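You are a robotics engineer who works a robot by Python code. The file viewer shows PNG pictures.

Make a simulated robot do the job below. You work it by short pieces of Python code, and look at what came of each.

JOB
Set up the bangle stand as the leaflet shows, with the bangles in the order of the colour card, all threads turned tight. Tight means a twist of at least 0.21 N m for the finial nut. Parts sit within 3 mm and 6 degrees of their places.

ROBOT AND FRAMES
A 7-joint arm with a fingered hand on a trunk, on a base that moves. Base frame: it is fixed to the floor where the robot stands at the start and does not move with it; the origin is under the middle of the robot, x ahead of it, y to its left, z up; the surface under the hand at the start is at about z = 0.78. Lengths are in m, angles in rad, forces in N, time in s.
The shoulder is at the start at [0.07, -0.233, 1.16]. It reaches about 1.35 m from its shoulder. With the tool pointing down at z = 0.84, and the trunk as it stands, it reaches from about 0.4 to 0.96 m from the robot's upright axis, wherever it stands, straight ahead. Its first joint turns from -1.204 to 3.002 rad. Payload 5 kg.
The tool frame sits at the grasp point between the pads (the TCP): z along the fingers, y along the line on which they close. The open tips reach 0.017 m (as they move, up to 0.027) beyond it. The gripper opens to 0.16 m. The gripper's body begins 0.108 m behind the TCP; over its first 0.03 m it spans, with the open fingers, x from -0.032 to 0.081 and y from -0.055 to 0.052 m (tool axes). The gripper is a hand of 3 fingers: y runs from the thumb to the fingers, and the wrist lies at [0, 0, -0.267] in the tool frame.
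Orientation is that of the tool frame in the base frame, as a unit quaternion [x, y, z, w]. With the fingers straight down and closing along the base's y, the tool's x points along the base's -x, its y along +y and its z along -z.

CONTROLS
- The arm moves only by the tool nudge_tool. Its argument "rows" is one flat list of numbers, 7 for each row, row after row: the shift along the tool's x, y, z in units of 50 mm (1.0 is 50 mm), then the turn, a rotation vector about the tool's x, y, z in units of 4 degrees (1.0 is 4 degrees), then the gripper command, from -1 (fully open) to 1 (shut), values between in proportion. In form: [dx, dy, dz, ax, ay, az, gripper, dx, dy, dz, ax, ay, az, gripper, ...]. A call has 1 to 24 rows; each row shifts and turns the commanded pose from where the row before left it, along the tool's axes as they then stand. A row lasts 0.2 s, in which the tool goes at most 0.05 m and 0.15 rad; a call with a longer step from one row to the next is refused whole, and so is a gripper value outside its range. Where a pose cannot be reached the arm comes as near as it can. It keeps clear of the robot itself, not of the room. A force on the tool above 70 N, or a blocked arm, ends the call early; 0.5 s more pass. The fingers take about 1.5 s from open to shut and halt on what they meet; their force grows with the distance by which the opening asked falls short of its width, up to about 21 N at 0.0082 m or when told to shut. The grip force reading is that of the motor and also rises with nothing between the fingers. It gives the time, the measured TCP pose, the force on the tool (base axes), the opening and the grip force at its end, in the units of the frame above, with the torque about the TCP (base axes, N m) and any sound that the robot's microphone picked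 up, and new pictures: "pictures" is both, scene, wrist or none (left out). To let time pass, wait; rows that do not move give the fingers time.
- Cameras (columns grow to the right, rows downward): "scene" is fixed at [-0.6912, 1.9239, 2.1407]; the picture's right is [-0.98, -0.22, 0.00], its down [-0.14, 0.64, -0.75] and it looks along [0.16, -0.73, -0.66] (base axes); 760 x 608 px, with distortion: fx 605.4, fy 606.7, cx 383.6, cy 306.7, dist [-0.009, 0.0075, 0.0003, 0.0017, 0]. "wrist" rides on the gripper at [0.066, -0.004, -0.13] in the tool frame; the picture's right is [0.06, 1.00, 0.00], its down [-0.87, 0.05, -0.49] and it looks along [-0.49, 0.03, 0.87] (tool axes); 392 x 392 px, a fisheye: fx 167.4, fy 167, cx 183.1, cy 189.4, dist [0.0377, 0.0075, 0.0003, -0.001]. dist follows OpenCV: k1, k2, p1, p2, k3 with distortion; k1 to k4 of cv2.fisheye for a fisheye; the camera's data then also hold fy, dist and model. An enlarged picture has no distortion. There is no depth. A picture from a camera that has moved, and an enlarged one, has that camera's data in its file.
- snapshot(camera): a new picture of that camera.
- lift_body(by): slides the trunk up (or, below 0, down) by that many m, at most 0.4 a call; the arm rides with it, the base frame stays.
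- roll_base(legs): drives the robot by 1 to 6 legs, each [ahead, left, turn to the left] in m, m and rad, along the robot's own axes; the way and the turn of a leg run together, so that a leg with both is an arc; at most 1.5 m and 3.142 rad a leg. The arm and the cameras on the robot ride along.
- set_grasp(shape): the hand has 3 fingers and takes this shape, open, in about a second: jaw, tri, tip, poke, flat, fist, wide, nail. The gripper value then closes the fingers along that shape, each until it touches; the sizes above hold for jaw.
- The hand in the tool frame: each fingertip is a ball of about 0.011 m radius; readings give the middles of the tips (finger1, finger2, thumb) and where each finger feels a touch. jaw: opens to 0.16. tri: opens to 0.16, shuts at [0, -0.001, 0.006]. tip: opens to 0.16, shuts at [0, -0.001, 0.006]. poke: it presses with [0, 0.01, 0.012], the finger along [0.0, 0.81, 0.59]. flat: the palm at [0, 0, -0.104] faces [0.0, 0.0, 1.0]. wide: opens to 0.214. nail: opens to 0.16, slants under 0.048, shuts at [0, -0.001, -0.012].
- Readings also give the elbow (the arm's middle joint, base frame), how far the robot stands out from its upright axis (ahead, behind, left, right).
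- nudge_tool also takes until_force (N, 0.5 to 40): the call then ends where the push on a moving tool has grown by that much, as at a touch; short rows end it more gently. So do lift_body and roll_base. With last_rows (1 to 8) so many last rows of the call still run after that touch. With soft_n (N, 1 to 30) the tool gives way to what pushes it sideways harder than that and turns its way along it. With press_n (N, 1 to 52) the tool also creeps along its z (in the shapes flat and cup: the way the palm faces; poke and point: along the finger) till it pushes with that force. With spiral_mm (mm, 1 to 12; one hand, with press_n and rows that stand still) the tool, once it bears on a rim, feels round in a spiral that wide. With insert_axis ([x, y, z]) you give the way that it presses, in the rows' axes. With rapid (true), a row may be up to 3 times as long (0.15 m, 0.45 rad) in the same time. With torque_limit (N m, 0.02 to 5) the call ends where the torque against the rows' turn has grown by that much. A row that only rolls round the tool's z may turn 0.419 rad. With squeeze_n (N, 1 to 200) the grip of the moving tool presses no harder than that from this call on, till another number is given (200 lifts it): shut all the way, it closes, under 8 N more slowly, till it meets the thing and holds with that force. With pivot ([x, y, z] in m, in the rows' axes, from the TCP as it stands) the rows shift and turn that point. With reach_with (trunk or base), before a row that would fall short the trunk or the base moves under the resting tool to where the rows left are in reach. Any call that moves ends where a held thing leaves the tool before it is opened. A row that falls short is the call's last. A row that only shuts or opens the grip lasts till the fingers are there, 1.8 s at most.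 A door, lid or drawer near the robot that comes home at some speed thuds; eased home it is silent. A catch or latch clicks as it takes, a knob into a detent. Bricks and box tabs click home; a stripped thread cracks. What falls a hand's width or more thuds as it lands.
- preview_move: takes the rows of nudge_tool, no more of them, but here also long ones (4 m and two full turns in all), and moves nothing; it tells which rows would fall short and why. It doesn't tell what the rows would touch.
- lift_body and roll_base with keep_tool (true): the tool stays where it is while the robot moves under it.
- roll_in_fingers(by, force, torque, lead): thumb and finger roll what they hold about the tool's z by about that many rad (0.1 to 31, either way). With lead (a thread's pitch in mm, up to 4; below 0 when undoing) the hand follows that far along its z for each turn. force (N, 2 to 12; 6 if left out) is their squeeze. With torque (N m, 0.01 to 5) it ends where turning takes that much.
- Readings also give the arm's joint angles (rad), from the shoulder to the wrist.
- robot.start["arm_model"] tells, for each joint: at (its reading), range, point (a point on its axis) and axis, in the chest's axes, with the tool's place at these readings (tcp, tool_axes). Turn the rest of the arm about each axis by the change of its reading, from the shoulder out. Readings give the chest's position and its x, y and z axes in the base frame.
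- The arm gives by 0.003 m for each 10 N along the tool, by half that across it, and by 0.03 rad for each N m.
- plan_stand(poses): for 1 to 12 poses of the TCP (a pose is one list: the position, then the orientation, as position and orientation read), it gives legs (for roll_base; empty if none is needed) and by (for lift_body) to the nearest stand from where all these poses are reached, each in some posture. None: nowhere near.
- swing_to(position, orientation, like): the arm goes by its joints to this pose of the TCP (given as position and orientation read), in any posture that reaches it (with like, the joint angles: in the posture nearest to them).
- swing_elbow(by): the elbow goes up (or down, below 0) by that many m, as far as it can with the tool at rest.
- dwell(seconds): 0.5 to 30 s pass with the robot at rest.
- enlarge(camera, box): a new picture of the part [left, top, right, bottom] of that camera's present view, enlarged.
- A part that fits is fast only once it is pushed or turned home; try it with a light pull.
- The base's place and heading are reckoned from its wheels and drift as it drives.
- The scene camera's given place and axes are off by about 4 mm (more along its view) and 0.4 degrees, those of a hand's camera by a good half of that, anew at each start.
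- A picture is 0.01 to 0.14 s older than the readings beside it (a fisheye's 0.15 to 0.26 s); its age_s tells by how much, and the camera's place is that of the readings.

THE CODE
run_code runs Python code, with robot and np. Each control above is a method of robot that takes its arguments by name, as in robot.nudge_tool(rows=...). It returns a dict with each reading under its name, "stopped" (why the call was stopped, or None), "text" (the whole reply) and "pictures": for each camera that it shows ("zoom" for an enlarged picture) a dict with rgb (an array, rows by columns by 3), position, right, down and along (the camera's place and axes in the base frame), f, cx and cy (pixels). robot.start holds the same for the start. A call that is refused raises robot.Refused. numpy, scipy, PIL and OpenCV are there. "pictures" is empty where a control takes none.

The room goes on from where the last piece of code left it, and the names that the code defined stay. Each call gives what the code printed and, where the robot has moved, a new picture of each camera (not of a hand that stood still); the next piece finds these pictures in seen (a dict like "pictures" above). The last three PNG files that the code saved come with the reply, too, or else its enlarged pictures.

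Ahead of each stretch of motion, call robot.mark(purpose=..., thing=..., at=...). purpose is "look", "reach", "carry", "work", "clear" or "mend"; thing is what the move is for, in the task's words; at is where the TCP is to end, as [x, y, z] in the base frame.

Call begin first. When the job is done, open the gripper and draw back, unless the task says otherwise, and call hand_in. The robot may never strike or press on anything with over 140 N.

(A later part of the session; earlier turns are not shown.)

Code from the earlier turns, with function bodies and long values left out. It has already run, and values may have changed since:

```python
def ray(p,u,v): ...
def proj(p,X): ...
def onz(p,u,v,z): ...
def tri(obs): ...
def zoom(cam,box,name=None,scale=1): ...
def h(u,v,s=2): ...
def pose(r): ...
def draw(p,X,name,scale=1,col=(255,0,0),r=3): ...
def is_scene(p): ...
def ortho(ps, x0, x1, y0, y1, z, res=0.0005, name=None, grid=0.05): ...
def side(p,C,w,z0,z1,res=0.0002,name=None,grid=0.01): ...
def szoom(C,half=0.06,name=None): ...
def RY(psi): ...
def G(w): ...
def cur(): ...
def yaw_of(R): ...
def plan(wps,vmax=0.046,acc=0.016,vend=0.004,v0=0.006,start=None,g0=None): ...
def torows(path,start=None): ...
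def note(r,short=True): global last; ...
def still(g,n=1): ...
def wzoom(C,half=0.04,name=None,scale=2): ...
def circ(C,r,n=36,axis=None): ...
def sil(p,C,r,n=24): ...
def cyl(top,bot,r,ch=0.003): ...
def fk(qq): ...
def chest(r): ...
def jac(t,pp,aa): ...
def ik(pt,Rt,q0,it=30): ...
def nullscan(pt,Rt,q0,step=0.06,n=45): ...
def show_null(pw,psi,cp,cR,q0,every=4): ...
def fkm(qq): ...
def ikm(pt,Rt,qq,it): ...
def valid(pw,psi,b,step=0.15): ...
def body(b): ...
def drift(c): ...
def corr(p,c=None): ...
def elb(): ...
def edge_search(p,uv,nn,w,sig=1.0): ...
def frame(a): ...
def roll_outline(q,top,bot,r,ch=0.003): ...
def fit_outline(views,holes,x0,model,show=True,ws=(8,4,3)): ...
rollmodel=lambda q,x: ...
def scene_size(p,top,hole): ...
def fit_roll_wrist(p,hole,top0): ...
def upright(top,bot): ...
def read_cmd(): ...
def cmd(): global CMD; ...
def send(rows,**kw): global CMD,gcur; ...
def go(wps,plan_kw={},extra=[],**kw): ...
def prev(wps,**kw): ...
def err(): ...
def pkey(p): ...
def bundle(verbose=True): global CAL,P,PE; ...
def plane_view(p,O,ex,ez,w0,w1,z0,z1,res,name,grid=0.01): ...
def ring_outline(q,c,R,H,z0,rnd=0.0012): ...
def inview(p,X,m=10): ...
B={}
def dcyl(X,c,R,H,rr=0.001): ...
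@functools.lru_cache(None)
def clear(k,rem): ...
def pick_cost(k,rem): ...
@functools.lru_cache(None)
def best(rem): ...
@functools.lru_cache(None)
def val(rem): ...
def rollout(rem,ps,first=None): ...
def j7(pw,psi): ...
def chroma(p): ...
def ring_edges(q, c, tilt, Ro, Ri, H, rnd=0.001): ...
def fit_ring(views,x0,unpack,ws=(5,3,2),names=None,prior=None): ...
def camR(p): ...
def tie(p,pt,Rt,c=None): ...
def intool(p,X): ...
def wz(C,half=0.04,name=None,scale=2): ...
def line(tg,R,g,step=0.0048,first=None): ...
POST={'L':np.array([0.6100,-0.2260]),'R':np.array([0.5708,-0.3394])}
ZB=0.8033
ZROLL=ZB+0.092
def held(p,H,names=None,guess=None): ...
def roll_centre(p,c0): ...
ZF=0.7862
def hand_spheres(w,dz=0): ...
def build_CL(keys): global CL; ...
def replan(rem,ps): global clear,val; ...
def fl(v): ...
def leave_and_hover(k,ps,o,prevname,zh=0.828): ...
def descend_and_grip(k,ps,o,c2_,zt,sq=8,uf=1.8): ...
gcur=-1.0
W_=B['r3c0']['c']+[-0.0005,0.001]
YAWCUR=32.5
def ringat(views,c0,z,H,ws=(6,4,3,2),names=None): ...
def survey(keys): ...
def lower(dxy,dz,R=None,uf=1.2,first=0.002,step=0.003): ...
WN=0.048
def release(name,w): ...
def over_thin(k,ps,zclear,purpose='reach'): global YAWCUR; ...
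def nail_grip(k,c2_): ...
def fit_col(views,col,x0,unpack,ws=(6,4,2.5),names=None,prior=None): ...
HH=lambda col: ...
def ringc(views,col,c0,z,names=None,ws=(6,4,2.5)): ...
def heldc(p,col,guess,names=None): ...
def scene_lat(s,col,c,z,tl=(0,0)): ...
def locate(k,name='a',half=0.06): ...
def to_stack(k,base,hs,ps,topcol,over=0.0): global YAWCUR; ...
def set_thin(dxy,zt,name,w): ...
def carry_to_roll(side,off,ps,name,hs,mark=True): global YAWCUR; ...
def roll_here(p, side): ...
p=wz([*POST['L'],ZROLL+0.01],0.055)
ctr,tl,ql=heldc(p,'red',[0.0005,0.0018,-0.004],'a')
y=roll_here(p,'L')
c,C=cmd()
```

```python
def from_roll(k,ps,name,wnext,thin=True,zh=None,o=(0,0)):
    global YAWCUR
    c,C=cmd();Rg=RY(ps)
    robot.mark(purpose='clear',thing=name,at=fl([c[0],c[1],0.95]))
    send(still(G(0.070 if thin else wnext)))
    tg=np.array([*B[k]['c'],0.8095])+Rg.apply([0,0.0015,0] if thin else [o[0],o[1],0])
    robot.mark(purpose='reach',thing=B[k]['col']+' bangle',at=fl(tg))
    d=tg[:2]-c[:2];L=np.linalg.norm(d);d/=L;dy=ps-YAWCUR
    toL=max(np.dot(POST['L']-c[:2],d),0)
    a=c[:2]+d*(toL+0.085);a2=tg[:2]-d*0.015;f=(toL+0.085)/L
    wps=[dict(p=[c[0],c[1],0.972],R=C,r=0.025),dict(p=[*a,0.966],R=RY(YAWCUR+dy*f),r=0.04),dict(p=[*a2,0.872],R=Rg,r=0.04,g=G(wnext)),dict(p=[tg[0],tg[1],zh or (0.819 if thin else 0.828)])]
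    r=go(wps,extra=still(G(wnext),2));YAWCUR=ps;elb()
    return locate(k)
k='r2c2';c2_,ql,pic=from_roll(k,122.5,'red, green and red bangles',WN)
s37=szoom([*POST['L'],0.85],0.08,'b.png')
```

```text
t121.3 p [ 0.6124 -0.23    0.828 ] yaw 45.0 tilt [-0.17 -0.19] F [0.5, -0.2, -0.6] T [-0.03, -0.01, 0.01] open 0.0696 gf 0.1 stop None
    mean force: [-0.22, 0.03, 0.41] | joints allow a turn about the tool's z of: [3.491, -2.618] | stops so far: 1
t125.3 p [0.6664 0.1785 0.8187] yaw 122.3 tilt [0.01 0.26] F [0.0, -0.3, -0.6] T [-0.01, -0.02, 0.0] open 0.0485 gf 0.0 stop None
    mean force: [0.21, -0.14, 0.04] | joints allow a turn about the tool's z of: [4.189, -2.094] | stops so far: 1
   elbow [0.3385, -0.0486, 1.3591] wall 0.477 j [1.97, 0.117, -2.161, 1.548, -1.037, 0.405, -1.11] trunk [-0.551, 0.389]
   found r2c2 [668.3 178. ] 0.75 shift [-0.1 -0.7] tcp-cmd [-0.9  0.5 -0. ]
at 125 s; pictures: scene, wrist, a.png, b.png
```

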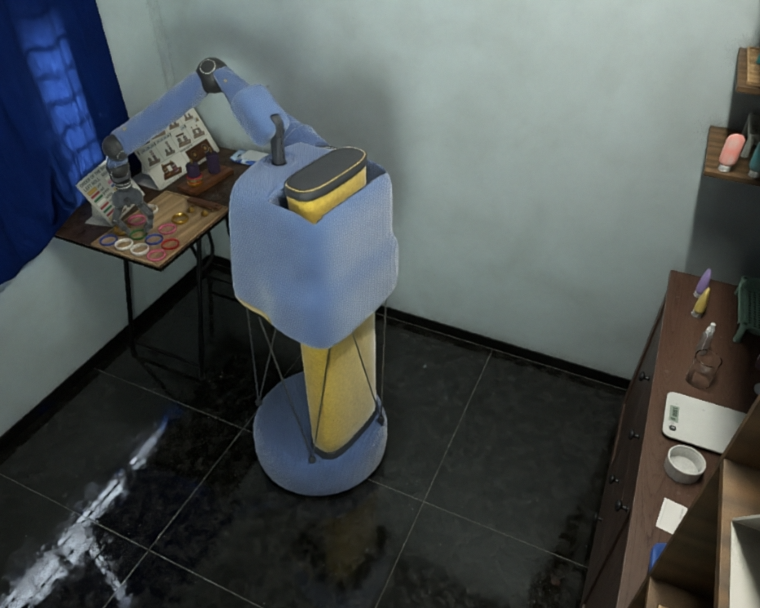

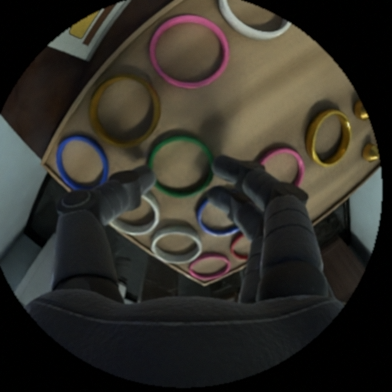

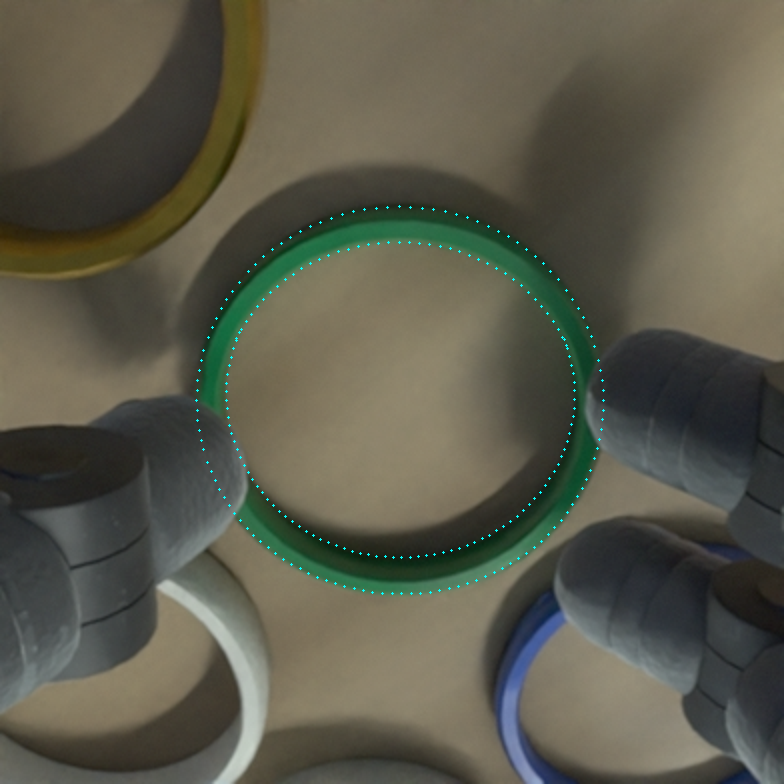

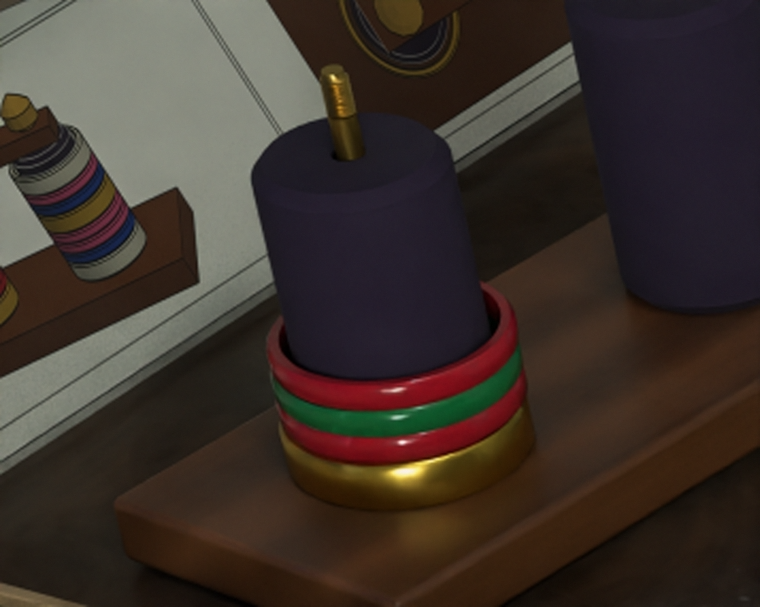

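```python
if nail_grip(k,c2_):
    d1_,d2_=to_stack(k,'r3c0',0.0142,130,'white')
    s38=szoom([*W_,0.805],0.055,'b.png')
```

```text
t126.9 p [0.6688 0.1763 0.8101] yaw 122.3 tilt [0.17 0.3 ] F [0.5, 0.2, 0.8] T [0.02, 0.0, 0.0] open 0.0489 gf 0.2 stop stopped in row 5: the force on the tool changed by as much as was asked; the commanded pose now lies on the row's line, as far along as the tool got
    touch: [-, -, [0.0, -0.0349, 0.016]] | joints allow a turn about the tool's z of: [4.189, -2.094] | stops so far: 1 | stopped in row 5: the force on the tool changed by as much as was asked; the commanded pose now lies on the row's line, as far along as the tool got
t127.8 p [0.6687 0.1763 0.8104] yaw 122.3 tilt [0.01 0.26] F [-0.6, 0.1, 0.9] T [0.02, -0.03, 0.0] open 0.0413 gf 5.3 stop None
    mean force: [-0.03, -0.01, 1.13] | touch: [[0.0081, 0.0294, 0.0177], [-0.0088, 0.03, 0.0177], [-0.003, -0.0351, 0.0185]] | joints allow a turn about the tool's z of: [4.189, -2.094] | stops so far: 1
t130.2 p [0.7077 0.0037 0.8324] yaw 130.1 tilt [-0.05 -0.1 ] F [-0.2, -0.6, -0.7] T [0.04, 0.0, -0.03] open 0.0407 gf 5.2 stop None
    mean force: [0.29, -0.32, -0.36] | touch: [[0.0085, 0.0301, 0.0173], [-0.0098, 0.03, 0.0175], [-0.0037, -0.0346, 0.0179]] | joints allow a turn about the tool's z of: [4.712, -1.571] | stops so far: 1
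   held green in tool [-0.8 -2.6 24.5] world [0.7091 0.0064 0.8076] tilt [2.3 0.1] q 0.65
   top [0.7111 0.0061] 0.4 base [0.711  0.0061] 0.4 offsets [ 2.  -0.3] [ 1.9 -0.3]
at 130 s; pictures: scene, wrist, a.png, c.png, b.png
```

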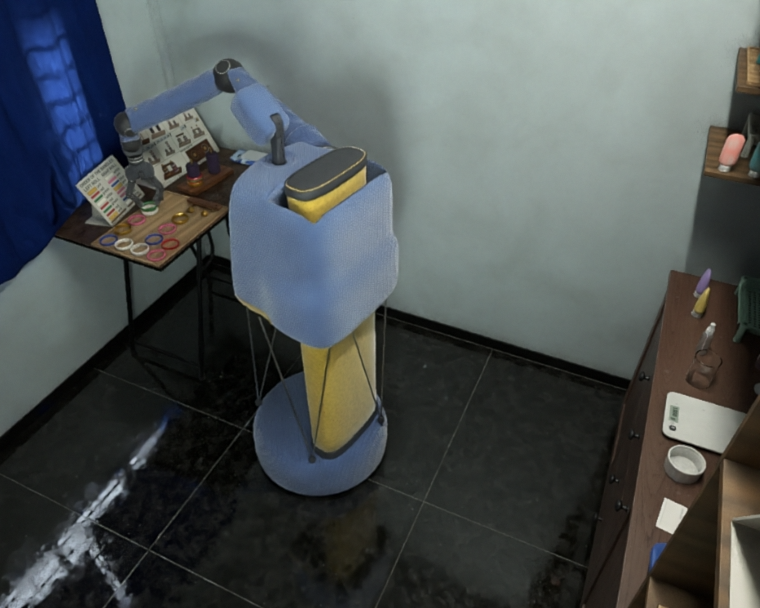

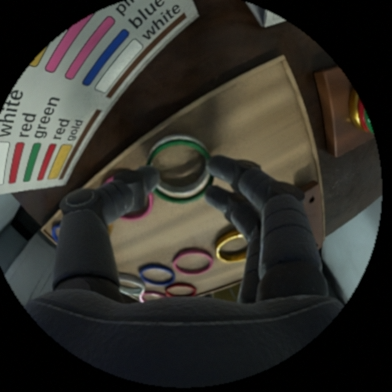

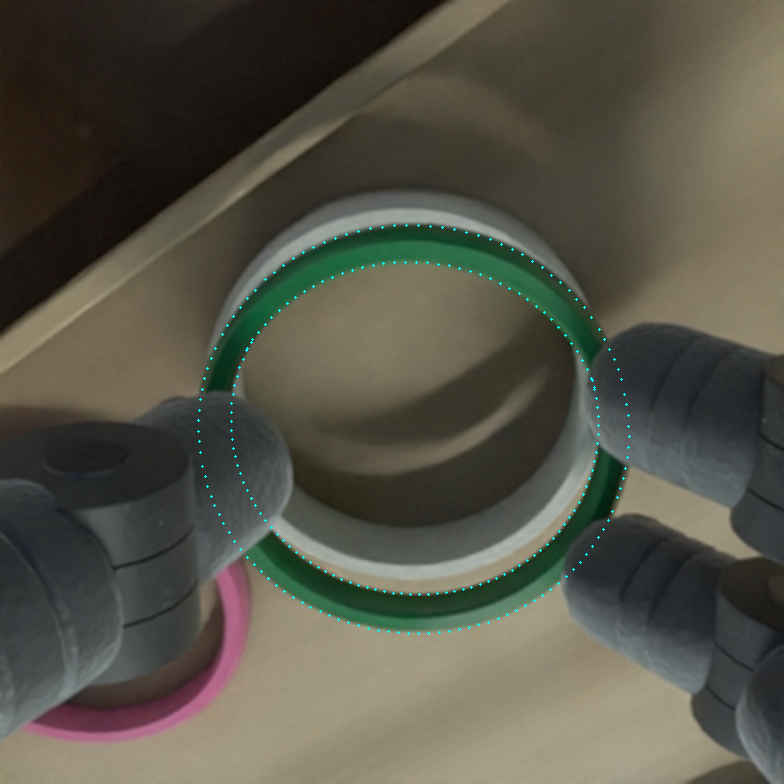

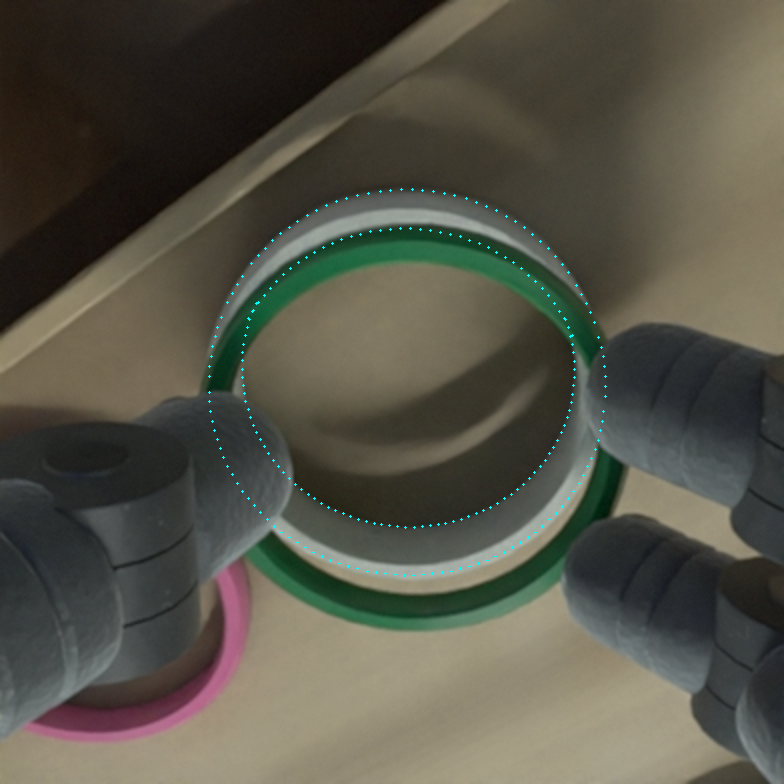

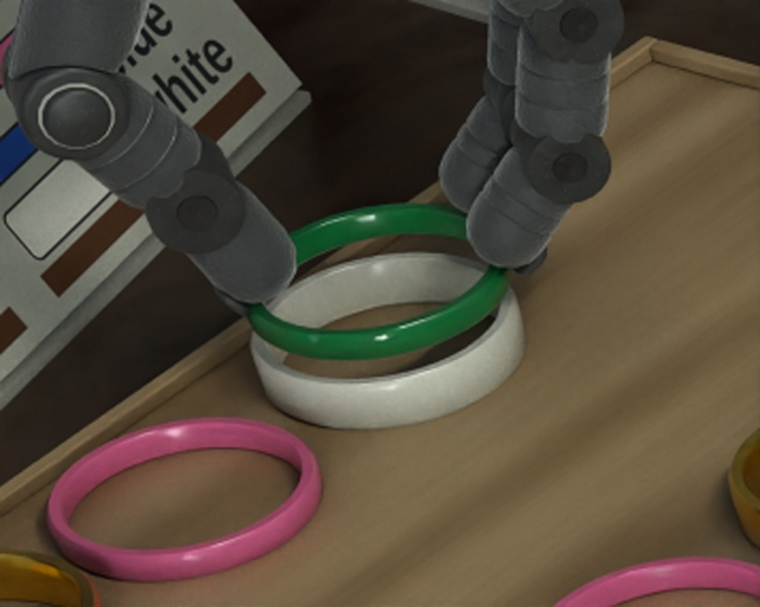

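```python
r=set_thin(d1_,0.8250,'green bangle',WN)
k='r0c2';c2_,ql,pic=over_thin(k,122.5,0.840)
s39=szoom([*W_,0.80],0.055,'b.png')
```

```text
t131.0 p [0.7109 0.0047 0.8248] yaw 130.1 tilt [-0.05 -0.1 ] F [-0.4, -1.3, -0.4] T [-0.02, -0.02, -0.02] open 0.0407 gf 5.4 stop None
    touch: [[0.0092, 0.0296, 0.018], [-0.0104, 0.0297, 0.0175], [-0.0041, -0.0343, 0.0187]] | joints allow a turn about the tool's z of: [4.712, -1.571] | stops so far: 1
t131.9 p [0.7108 0.0047 0.8249] yaw 130.1 tilt [-0.05 -0.1 ] F [1.0, -1.1, -0.1] T [-0.04, 0.01, -0.01] open 0.0491 gf 0.1 stop None
    mean force: [-0.07, -0.04, 0.05] | joints allow a turn about the tool's z of: [4.712, -1.571] | stops so far: 1
t134.4 p [0.5126 0.2124 0.818 ] yaw 122.8 tilt [-0.01 -0.26] F [1.0, -1.5, 0.0] T [-0.04, 0.04, -0.02] open 0.0485 gf 0.1 stop None
    mean force: [0.76, 0.47, -0.55] | joints allow a turn about the tool's z of: [3.84, -2.269] | stops so far: 1
   found r0c2 [515.  213.4] 0.81 shift [-0.5  0.1] tcp-cmd [-1.1  0.1 -0.4]
at 134 s; pictures: scene, wrist, a.png, b.png
```

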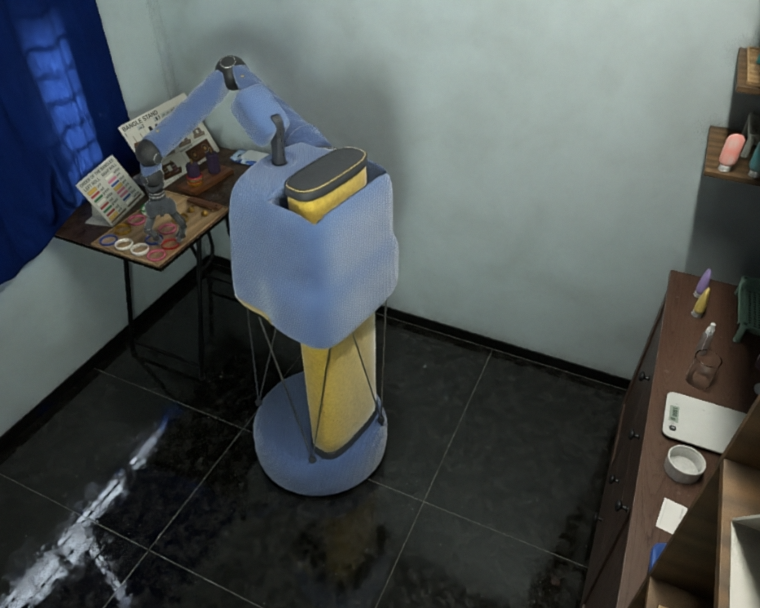

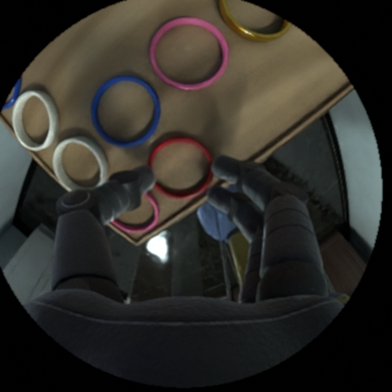

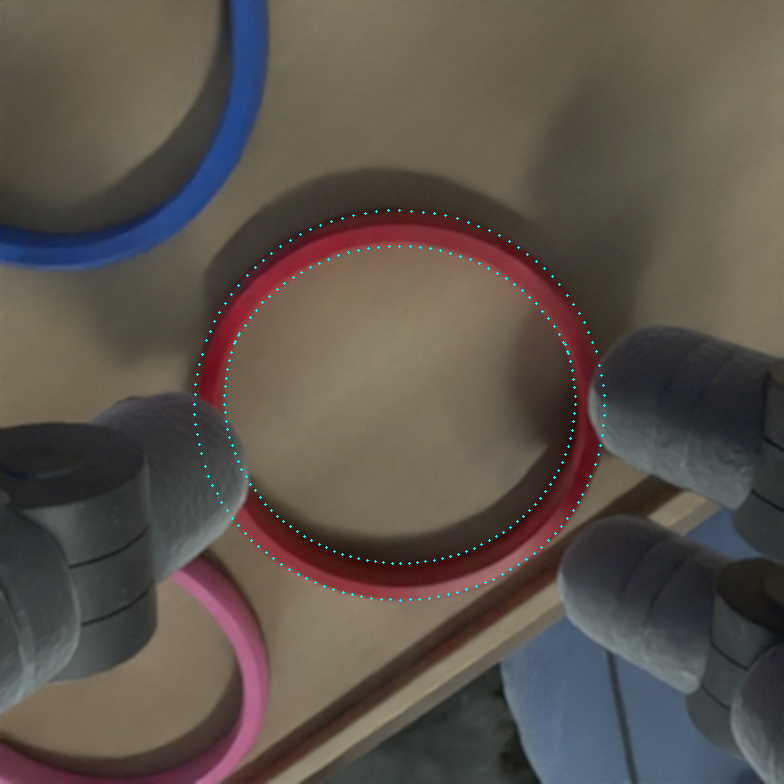

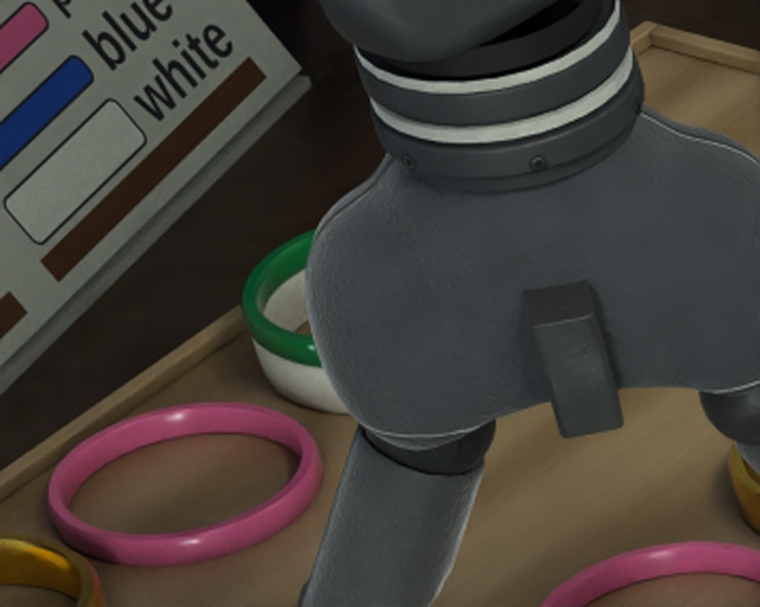

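```python
if nail_grip(k,c2_):
    d1_,d2_=to_stack(k,'r3c0',0.0222,133,'green')
    pw=wz([0.73,0.035,0.79],0.085)
    o=ortho([pw],0.66,0.80,-0.05,0.13,0.7913,res=0.0002,name='b.png',grid=0.02)
```

```text
t136.1 p [0.5134 0.212  0.8096] yaw 122.9 tilt [ 0.05 -0.16] F [0.4, 0.0, 1.9] T [0.01, -0.06, 0.02] open 0.0476 gf 0.2 stop stopped in row 5: the force on the tool changed by as much as was asked; the commanded pose now lies on the row's line, as far along as the tool got
    touch: [-, -, [-0.0006, -0.0356, 0.0164]] | joints allow a turn about the tool's z of: [3.84, -2.269] | stops so far: 1 | stopped in row 5: the force on the tool changed by as much as was asked; the commanded pose now lies on the row's line, as far along as the tool got
t136.8 p [0.5129 0.2122 0.8093] yaw 122.8 tilt [ 0.1  -0.05] F [0.4, 0.6, 4.1] T [0.06, -0.09, -0.02] open 0.0392 gf 4.8 stop None
    mean force: [0.38, 0.13, 3.34] | touch: [[0.01, 0.0322, 0.0193], [-0.0085, 0.033, 0.0184], [-0.0021, -0.03, 0.0166]] | joints allow a turn about the tool's z of: [3.84, -2.269] | stops so far: 1
t140.0 p [0.7094 0.0046 0.84  ] yaw 133.0 tilt [ 0.16 -0.2 ] F [0.1, 0.3, 0.5] T [0.01, -0.04, 0.0] open 0.0408 gf 5.0 stop None
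    mean force: [-0.31, -0.32, 0.08] | touch: [[0.0094, 0.0326, 0.019], [-0.0098, 0.033, 0.0187], [-0.0055, -0.0338, 0.0177]] | joints allow a turn about the tool's z of: [4.712, -1.571] | stops so far: 1
   held red in tool [-0.2 -0.9 24.1] world [0.7092 0.0052 0.8161] tilt [ 1.3 -0.4] q 0.76
   top [0.7118 0.0064] 0.55 base [0.7115 0.0061] 0.45 offsets [2.6 1.2] [2.2 0.9]
at 140 s; pictures: scene, wrist, a.png, c.png, b.png
```

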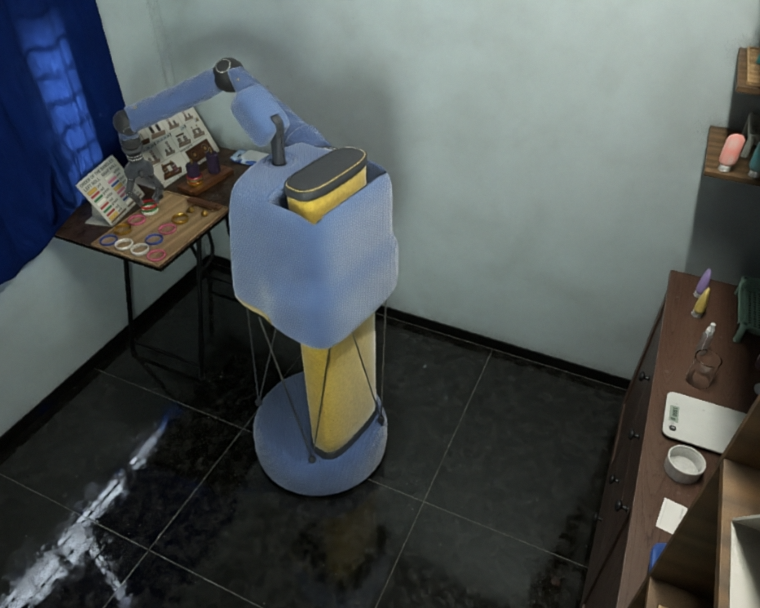

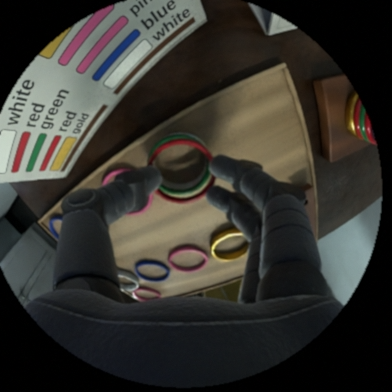

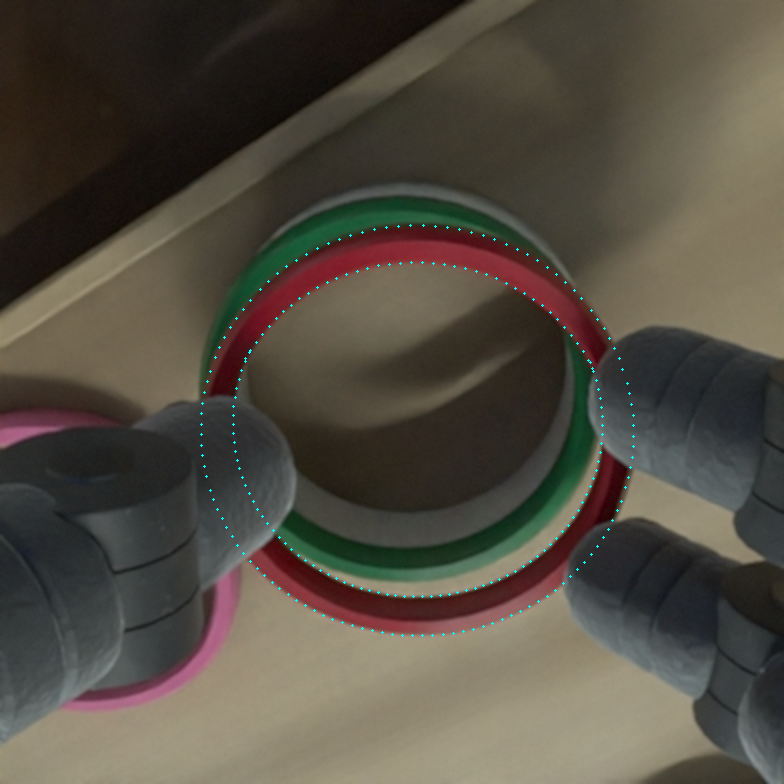

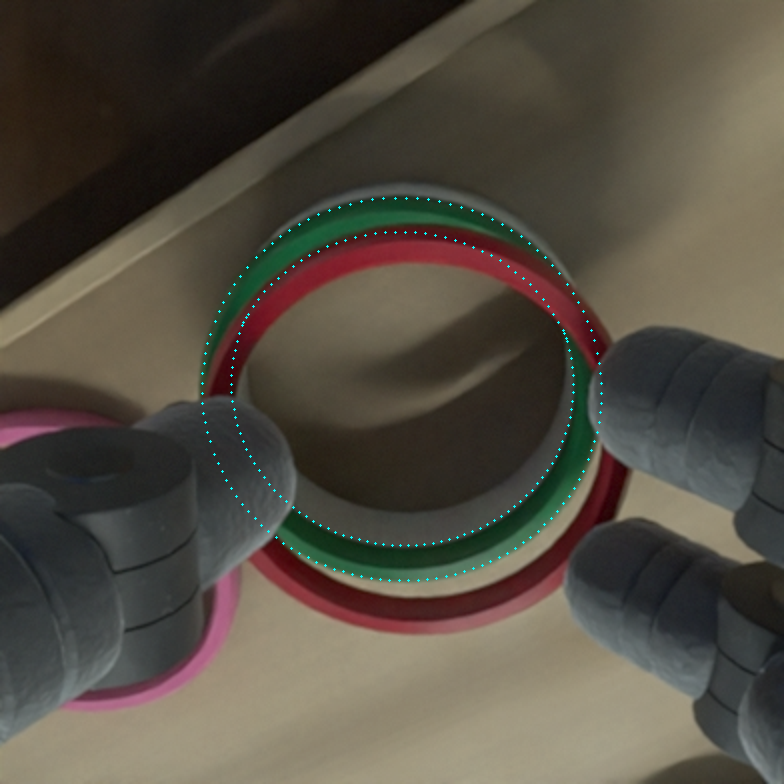

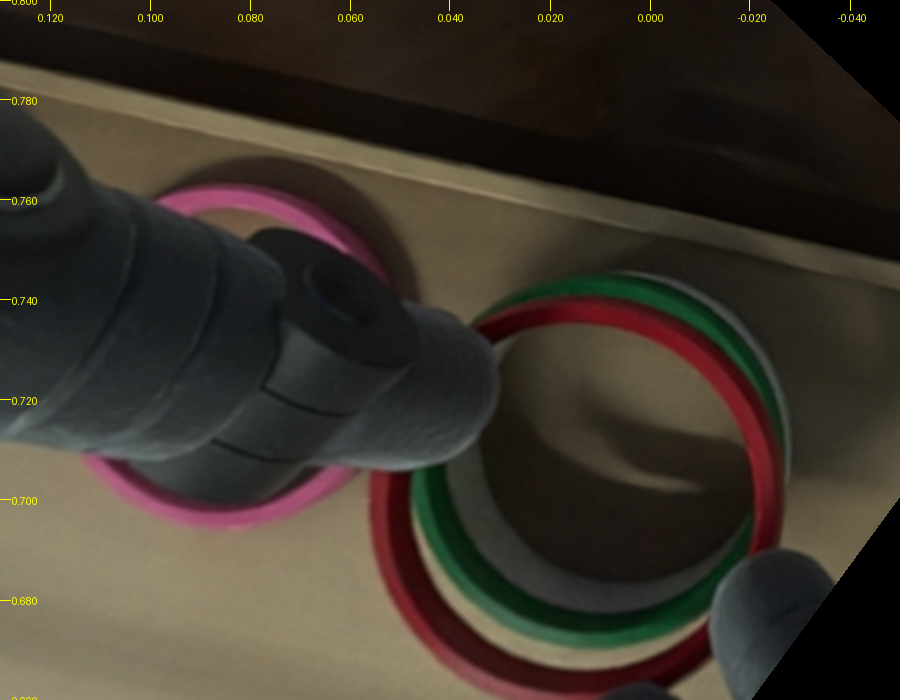

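```python
r=set_thin((d1_+d2_)/2,0.8328,'red bangle',0.072)
def grip_stack(base,cols,zt=0.8056,sq=8,name=''):
    p=wz([*B[base]['c'],0.805],0.06);z=ZF;cs=[]
    for i,col in enumerate(cols):
        y,ql=ringc([p],col,B[base]['c'],z,'a' if i==len(cols)-1 else None);z+=HH(col)-0.0001;cs.append((y,ql));print('   ',col,y.round(4),ql)
    ctr=np.average([c for c,q in cs],axis=0,weights=[q**2 for c,q in cs]);B[base]['c']=ctr
    c,C=cmd();e=p['tcp'][0]-c;tg=np.array([*ctr,zt])+C.apply([0,-0.0005,0])-0.5*np.array([e[0],e[1],0])
    robot.mark(purpose='reach',thing=name,at=fl(tg))
    r=lower(tg[:2]-c[:2],c[2]-zt,uf=1.8,first=0.004,step=0.0048)
    if r['position'][2]>zt+0.002: print('STOPPED HIGH');return None
    return send(still(1.0),squeeze_n=sq)
r=grip_stack('r3c0',['white','green','red'],name='white, green and red bangles')
p=wz(cur()[0],0.06);ctr,tl,ql=heldc(p,'red',[0.0005,0.0018,-0.003],'c')
s40=szoom([*W_,0.805],0.055,'b.png')
```

```text
t141.0 p [0.7109 0.0061 0.8325] yaw 133.0 tilt [ 0.21 -0.09] F [-0.7, -0.5, 1.5] T [-0.02, -0.03, -0.01] open 0.0408 gf 5.5 stop None
    touch: [[0.0096, 0.0321, 0.0187], [-0.0091, 0.0321, 0.0182], [-0.0042, -0.0343, 0.0182]] | joints allow a turn about the tool's z of: [4.712, -1.571] | stops so far: 1
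t142.0 p [0.7109 0.006  0.8325] yaw 133.0 tilt [ 0.21 -0.09] F [0.0, 0.2, 0.7] T [0.0, 0.01, 0.0] open 0.0716 gf 0.1 stop None
    mean force: [-0.08, 0.05, 0.13] | joints allow a turn about the tool's z of: [4.712, -1.571] | stops so far: 1
    white [0.7109 0.0063] 0.49
    green [0.7115 0.0065] 0.55
    red [0.7157 0.0106] 0.93
t143.6 p [0.7148 0.0098 0.806 ] yaw 133.0 tilt [ 0.16 -0.2 ] F [0.6, -0.1, -0.5] T [0.0, 0.05, 0.02] open 0.0721 gf 0.0 stop None
    joints allow a turn about the tool's z of: [4.712, -1.571] | stops so far: 1
t144.9 p [0.7147 0.0098 0.8061] yaw 133.0 tilt [ 0.21 -0.09] F [-0.6, -0.8, 0.6] T [0.03, -0.02, 0.01] open 0.0606 gf 8.2 stop None
    mean force: [-0.29, -0.09, -0.15] | touch: [[0.012, 0.033, 0.0054], [-0.0117, 0.033, 0.0059], [-0.001, -0.032, 0.0046]] | joints allow a turn about the tool's z of: [4.712, -1.571] | stops so far: 1
   held red in tool [11.8 -0.8 -0.3] world [0.723  0.0013 0.8067] tilt [ 21.6 -27. ] q 0.42
at 145 s; pictures: scene, wrist, a.png, c.png, b.png
```

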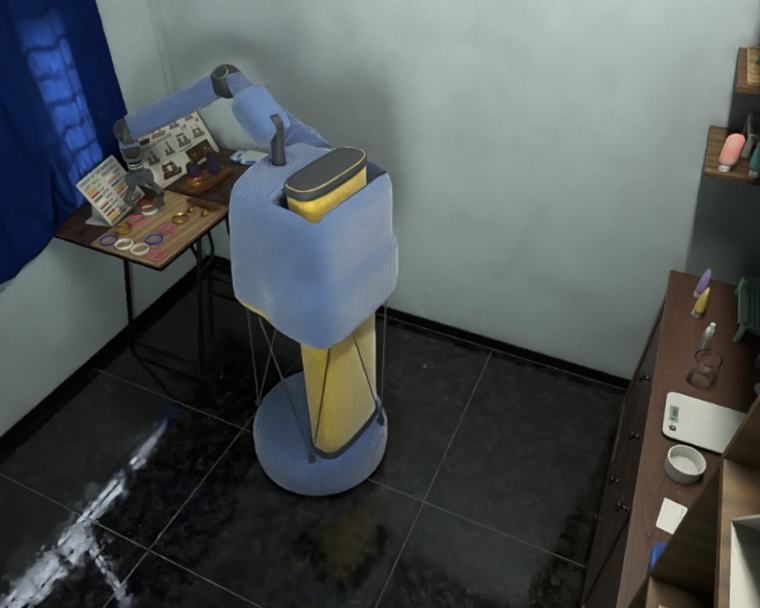

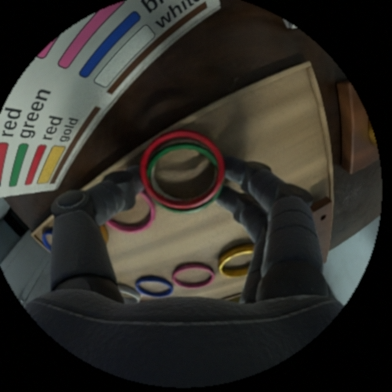

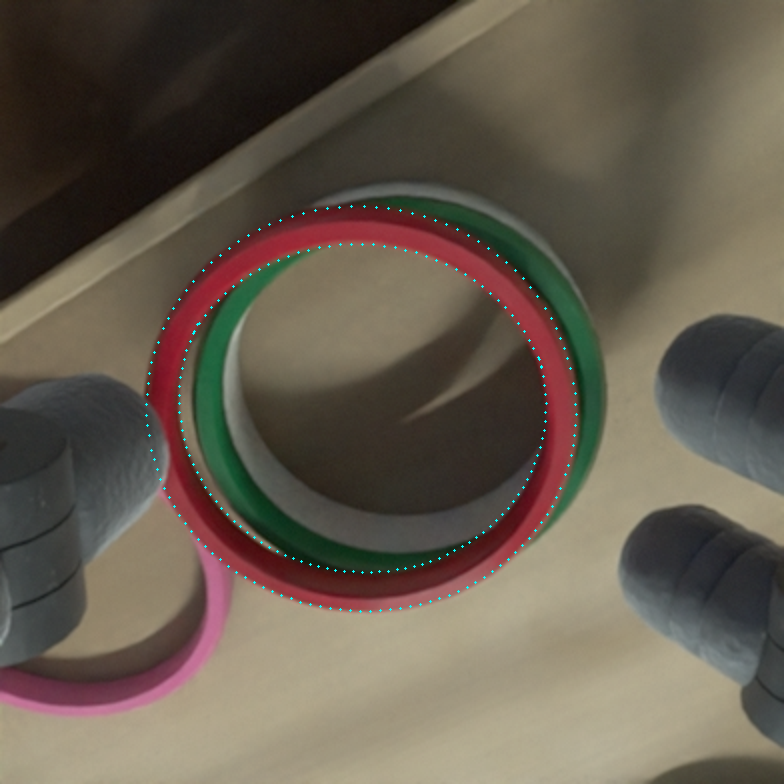

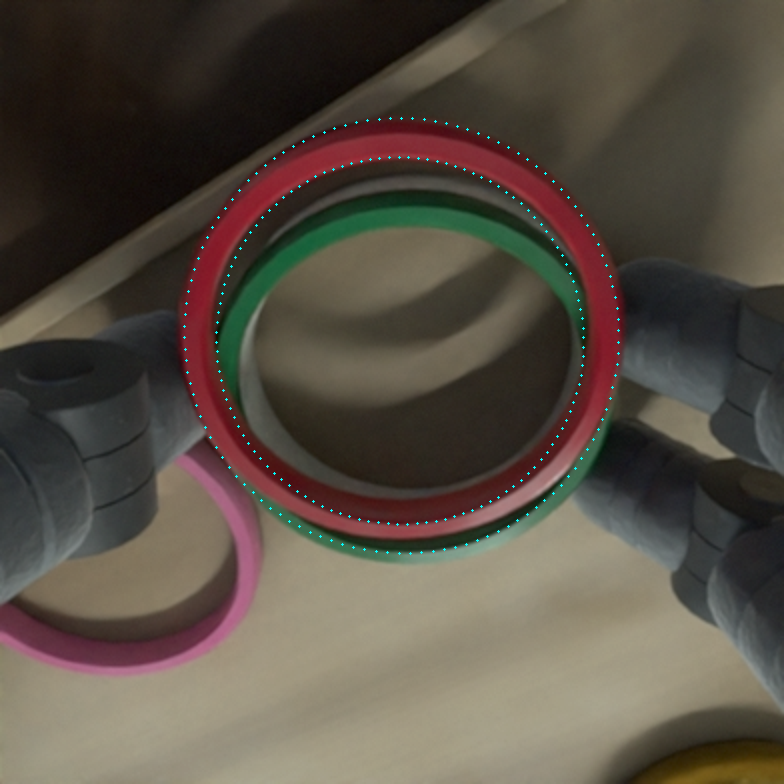

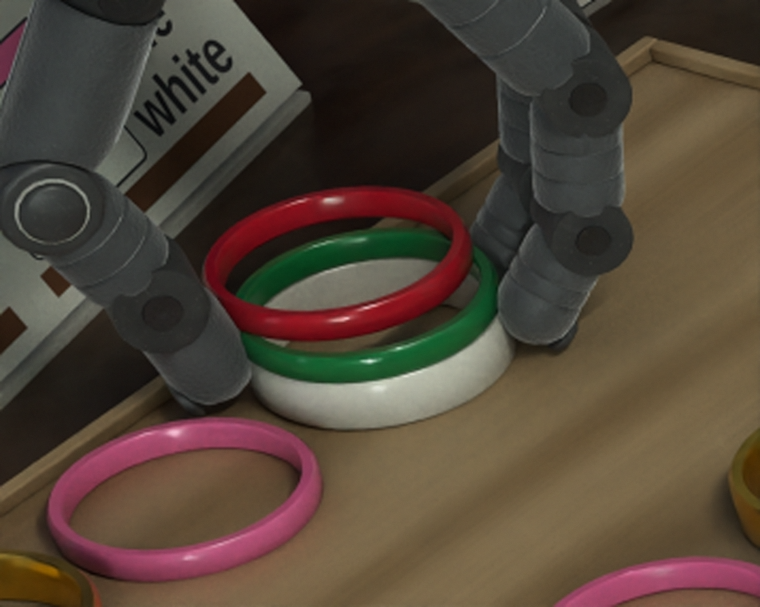

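```python
t,R=p['tcp'];c0=t+R.apply([0.011,-0.001,-0.002])
SOFF=np.array([0.0017,-0.0027,0])
x,ql=fit_col([p],'red',[*c0,0,0],lambda x:(x[:3],x[3:]*20,0.0341,0.0299,0.0083),ws=(10,6,4,2.5),names='a');print('wrist',x[:3].round(4),np.degrees(x[3:]*20).round(1),ql,intool(p,x[:3]))
y,ql=fit_col([s40],'red',[*(x[:3]+SOFF),*x[3:]],lambda y:(np.array([y[0],y[1],x[2]]),y[3:]*20,0.0341,0.0299,0.0083),ws=(14,8,4,2.5),names='b',prior=lambda y:[(y[2]-x[2])*1e3]);print('scene',(y[:3]-SOFF).round(4),np.degrees(y[3:]*20).round(1),ql)
print(ringc([p],'green',t[:2]+R.apply([0,0.0018,0])[:2],ZF+0.0141),t)
```

```text
wrist [0.7237 0.0011 0.8084] [ 0.  -0.4] 0.92 [ 0.0124564  -0.00118344 -0.00195592]
scene [0.723  0.002  0.8084] [-0.2 -0.5] 0.87
(array([0.71418777, 0.00782885]), 0.51) [0.71436752 0.009403   0.80640914]
at 145 s; pictures: a.png, b.png
```

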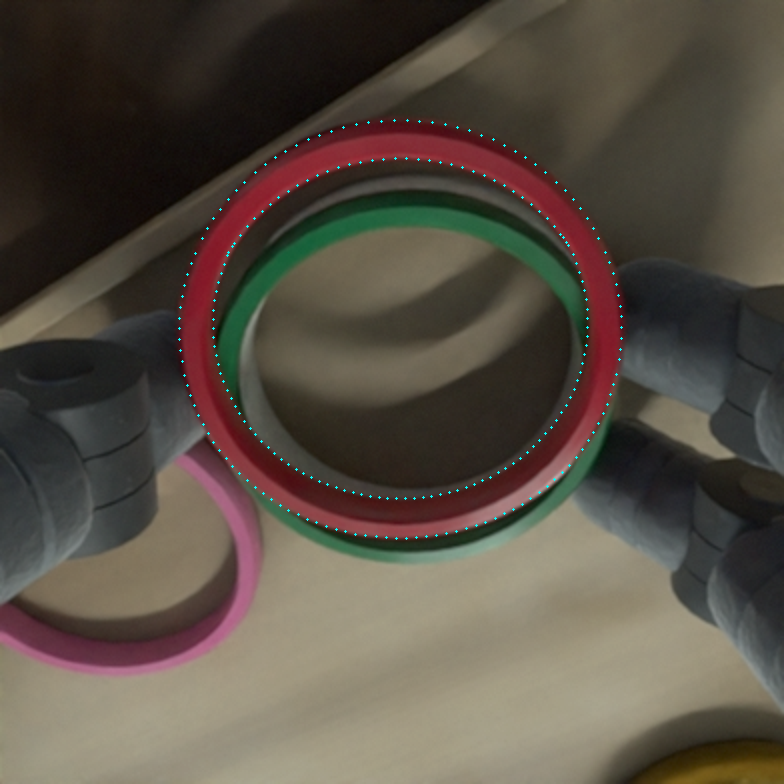

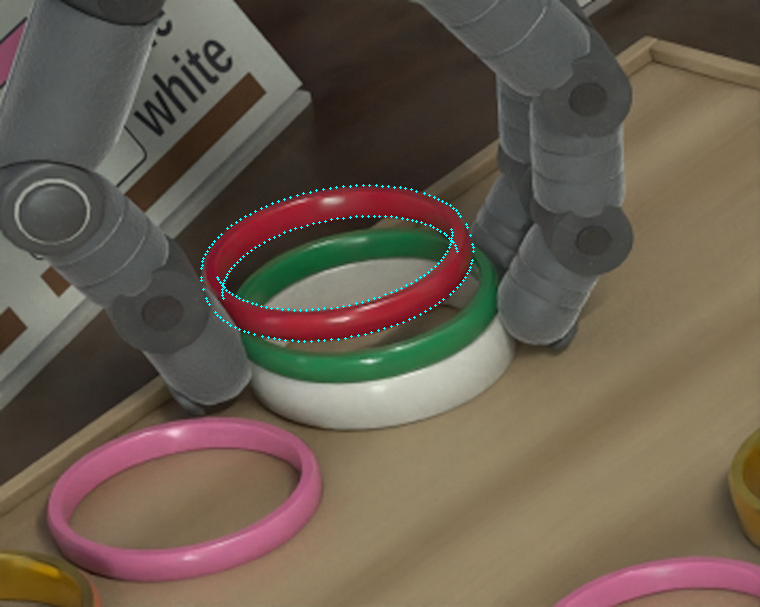

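```python
robot.mark(purpose='mend',thing='red bangle, set square on the stack',at=[0.7125,0.0063,0.8345])
B['r3c0']['c']=np.array([0.7140,0.0080]);cr=np.array([0.7235,0.0013])
send(still(G(0.072)))
c,C=cmd();tg=np.array([*cr,0.8385])+C.apply([0,0.0015,0])
path=[(c+[0,0,0.005],C,gcur),(c+[0,0,0.016],C,gcur),(c+[0,0,0.028],C,gcur),(np.array([*(c[:2]*.6+tg[:2]*.4),0.841]),C,gcur),(np.array([*tg[:2],0.841]),C,G(WN)),(np.array([*tg[:2],0.840]),C,G(WN)),(tg,C,G(WN))]
r=send(torows(path,cmd())+still(G(WN)))
p=wz([*cr,0.81],0.06);cr2,ql=ringc([p],'red',cr,ZF+0.0222,'a');print(cr2,ql)
c,C=cmd();tg=np.array([*cr2,0.83])+C.apply([0,0.0015,0])
r=lower(tg[:2]-c[:2],c[2]-0.8295,uf=1.1,first=0.002,step=0.002)
if r['stopped'] and abs(r['position'][2]-0.8323)<0.002:
    r=send(still(1.0),squeeze_n=5)
    c,C=cmd();tg=np.array([*B['r3c0']['c'],0.8355])+C.apply([0.0003,0.0018,0])
    r=send(torows([(c+[0,0,0.002],C,1.0),(c+[0,0,0.004],C,1.0),((c+tg)/2+[0,0,0.003],C,1.0),(tg,C,1.0)],cmd())+still(1.0,2))
    p=wz([*B['r3c0']['c'],0.81],0.06);ctr,tl,ql=heldc(p,'red',[-0.0005,-0.002,0.0248],'a')
    xt,q1=ringc([p],'green',B['r3c0']['c'],ZF+0.0141,'c');xb,q2=ringc([p],'white',B['r3c0']['c'],ZF);print(xt,q1,xb,q2,(xt-ctr[:2])*1e3,(xb-ctr[:2])*1e3)
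```

```text
t145.9 p [0.7147 0.0098 0.8063] yaw 133.0 tilt [ 0.21 -0.09] F [-0.3, -0.3, 0.2] T [-0.02, -0.02, -0.01] open 0.0704 gf 0.0 stop None
    mean force: [-0.25, 0.02, -0.13] | joints allow a turn about the tool's z of: [4.712, -1.571] | stops so far: 1
t148.0 p [ 0.7218 -0.      0.839 ] yaw 133.0 tilt [ 0.21 -0.09] F [0.7, -0.2, -1.1] T [0.01, 0.01, -0.03] open 0.0493 gf 0.1 stop None
    joints allow a turn about the tool's z of: [4.712, -1.571] | stops so far: 1
[7.23986222e-01 3.11146517e-04] 0.91
t149.7 p [7.222e-01 5.000e-04 8.319e-01] yaw 133.1 tilt [0.15 0.06] F [0.1, 0.5, -0.5] T [0.0, 0.02, 0.02] open 0.0485 gf 0.0 stop stopped in row 5: the force on the tool changed by as much as was asked; the commanded pose now lies on the row's line, as far along as the tool got
    touch: [-, -, [0.0004, -0.0362, 0.016]] | joints allow a turn about the tool's z of: [4.712, -1.571] | stops so far: 1 | stopped in row 5: the force on the tool changed by as much as was asked; the commanded pose now lies on the row's line, as far along as the tool got
t150.4 p [7.231e-01 2.000e-04 8.335e-01] yaw 133.1 tilt [0.05 0.11] F [0.3, 0.5, 2.0] T [0.05, -0.01, 0.0] open 0.039 gf 4.7 stop None
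    mean force: [-0.23, -0.49, 1.16] | touch: [[0.0092, 0.0289, 0.0186], [-0.0124, 0.0283, 0.018], [-0.0033, -0.0358, 0.0182]] | joints allow a turn about the tool's z of: [4.712, -1.571] | stops so far: 1
t151.7 p [0.7127 0.0054 0.8352] yaw 133.1 tilt [0.05 0.11] F [0.8, 0.6, -0.6] T [-0.01, -0.01, 0.0] open 0.0396 gf 4.9 stop None
    mean force: [-0.09, 0.35, -0.43] | touch: [[0.0094, 0.0298, 0.0188], [-0.0097, 0.0285, 0.0177], [-0.0031, -0.0365, 0.0181]] | joints allow a turn about the tool's z of: [4.712, -1.571] | stops so far: 1
   held red in tool [-0.7 -2.5 24.4] world [0.7139 0.0084 0.811 ] tilt [0.9 0.2] q 0.74
[0.71429321 0.00799382] 0.33 [0.71374532 0.00791125] 0.4 [ 0.3553867  -0.40090571] [-0.19250227 -0.48346746]
at 152 s; pictures: scene, wrist, a.png, c.png
```

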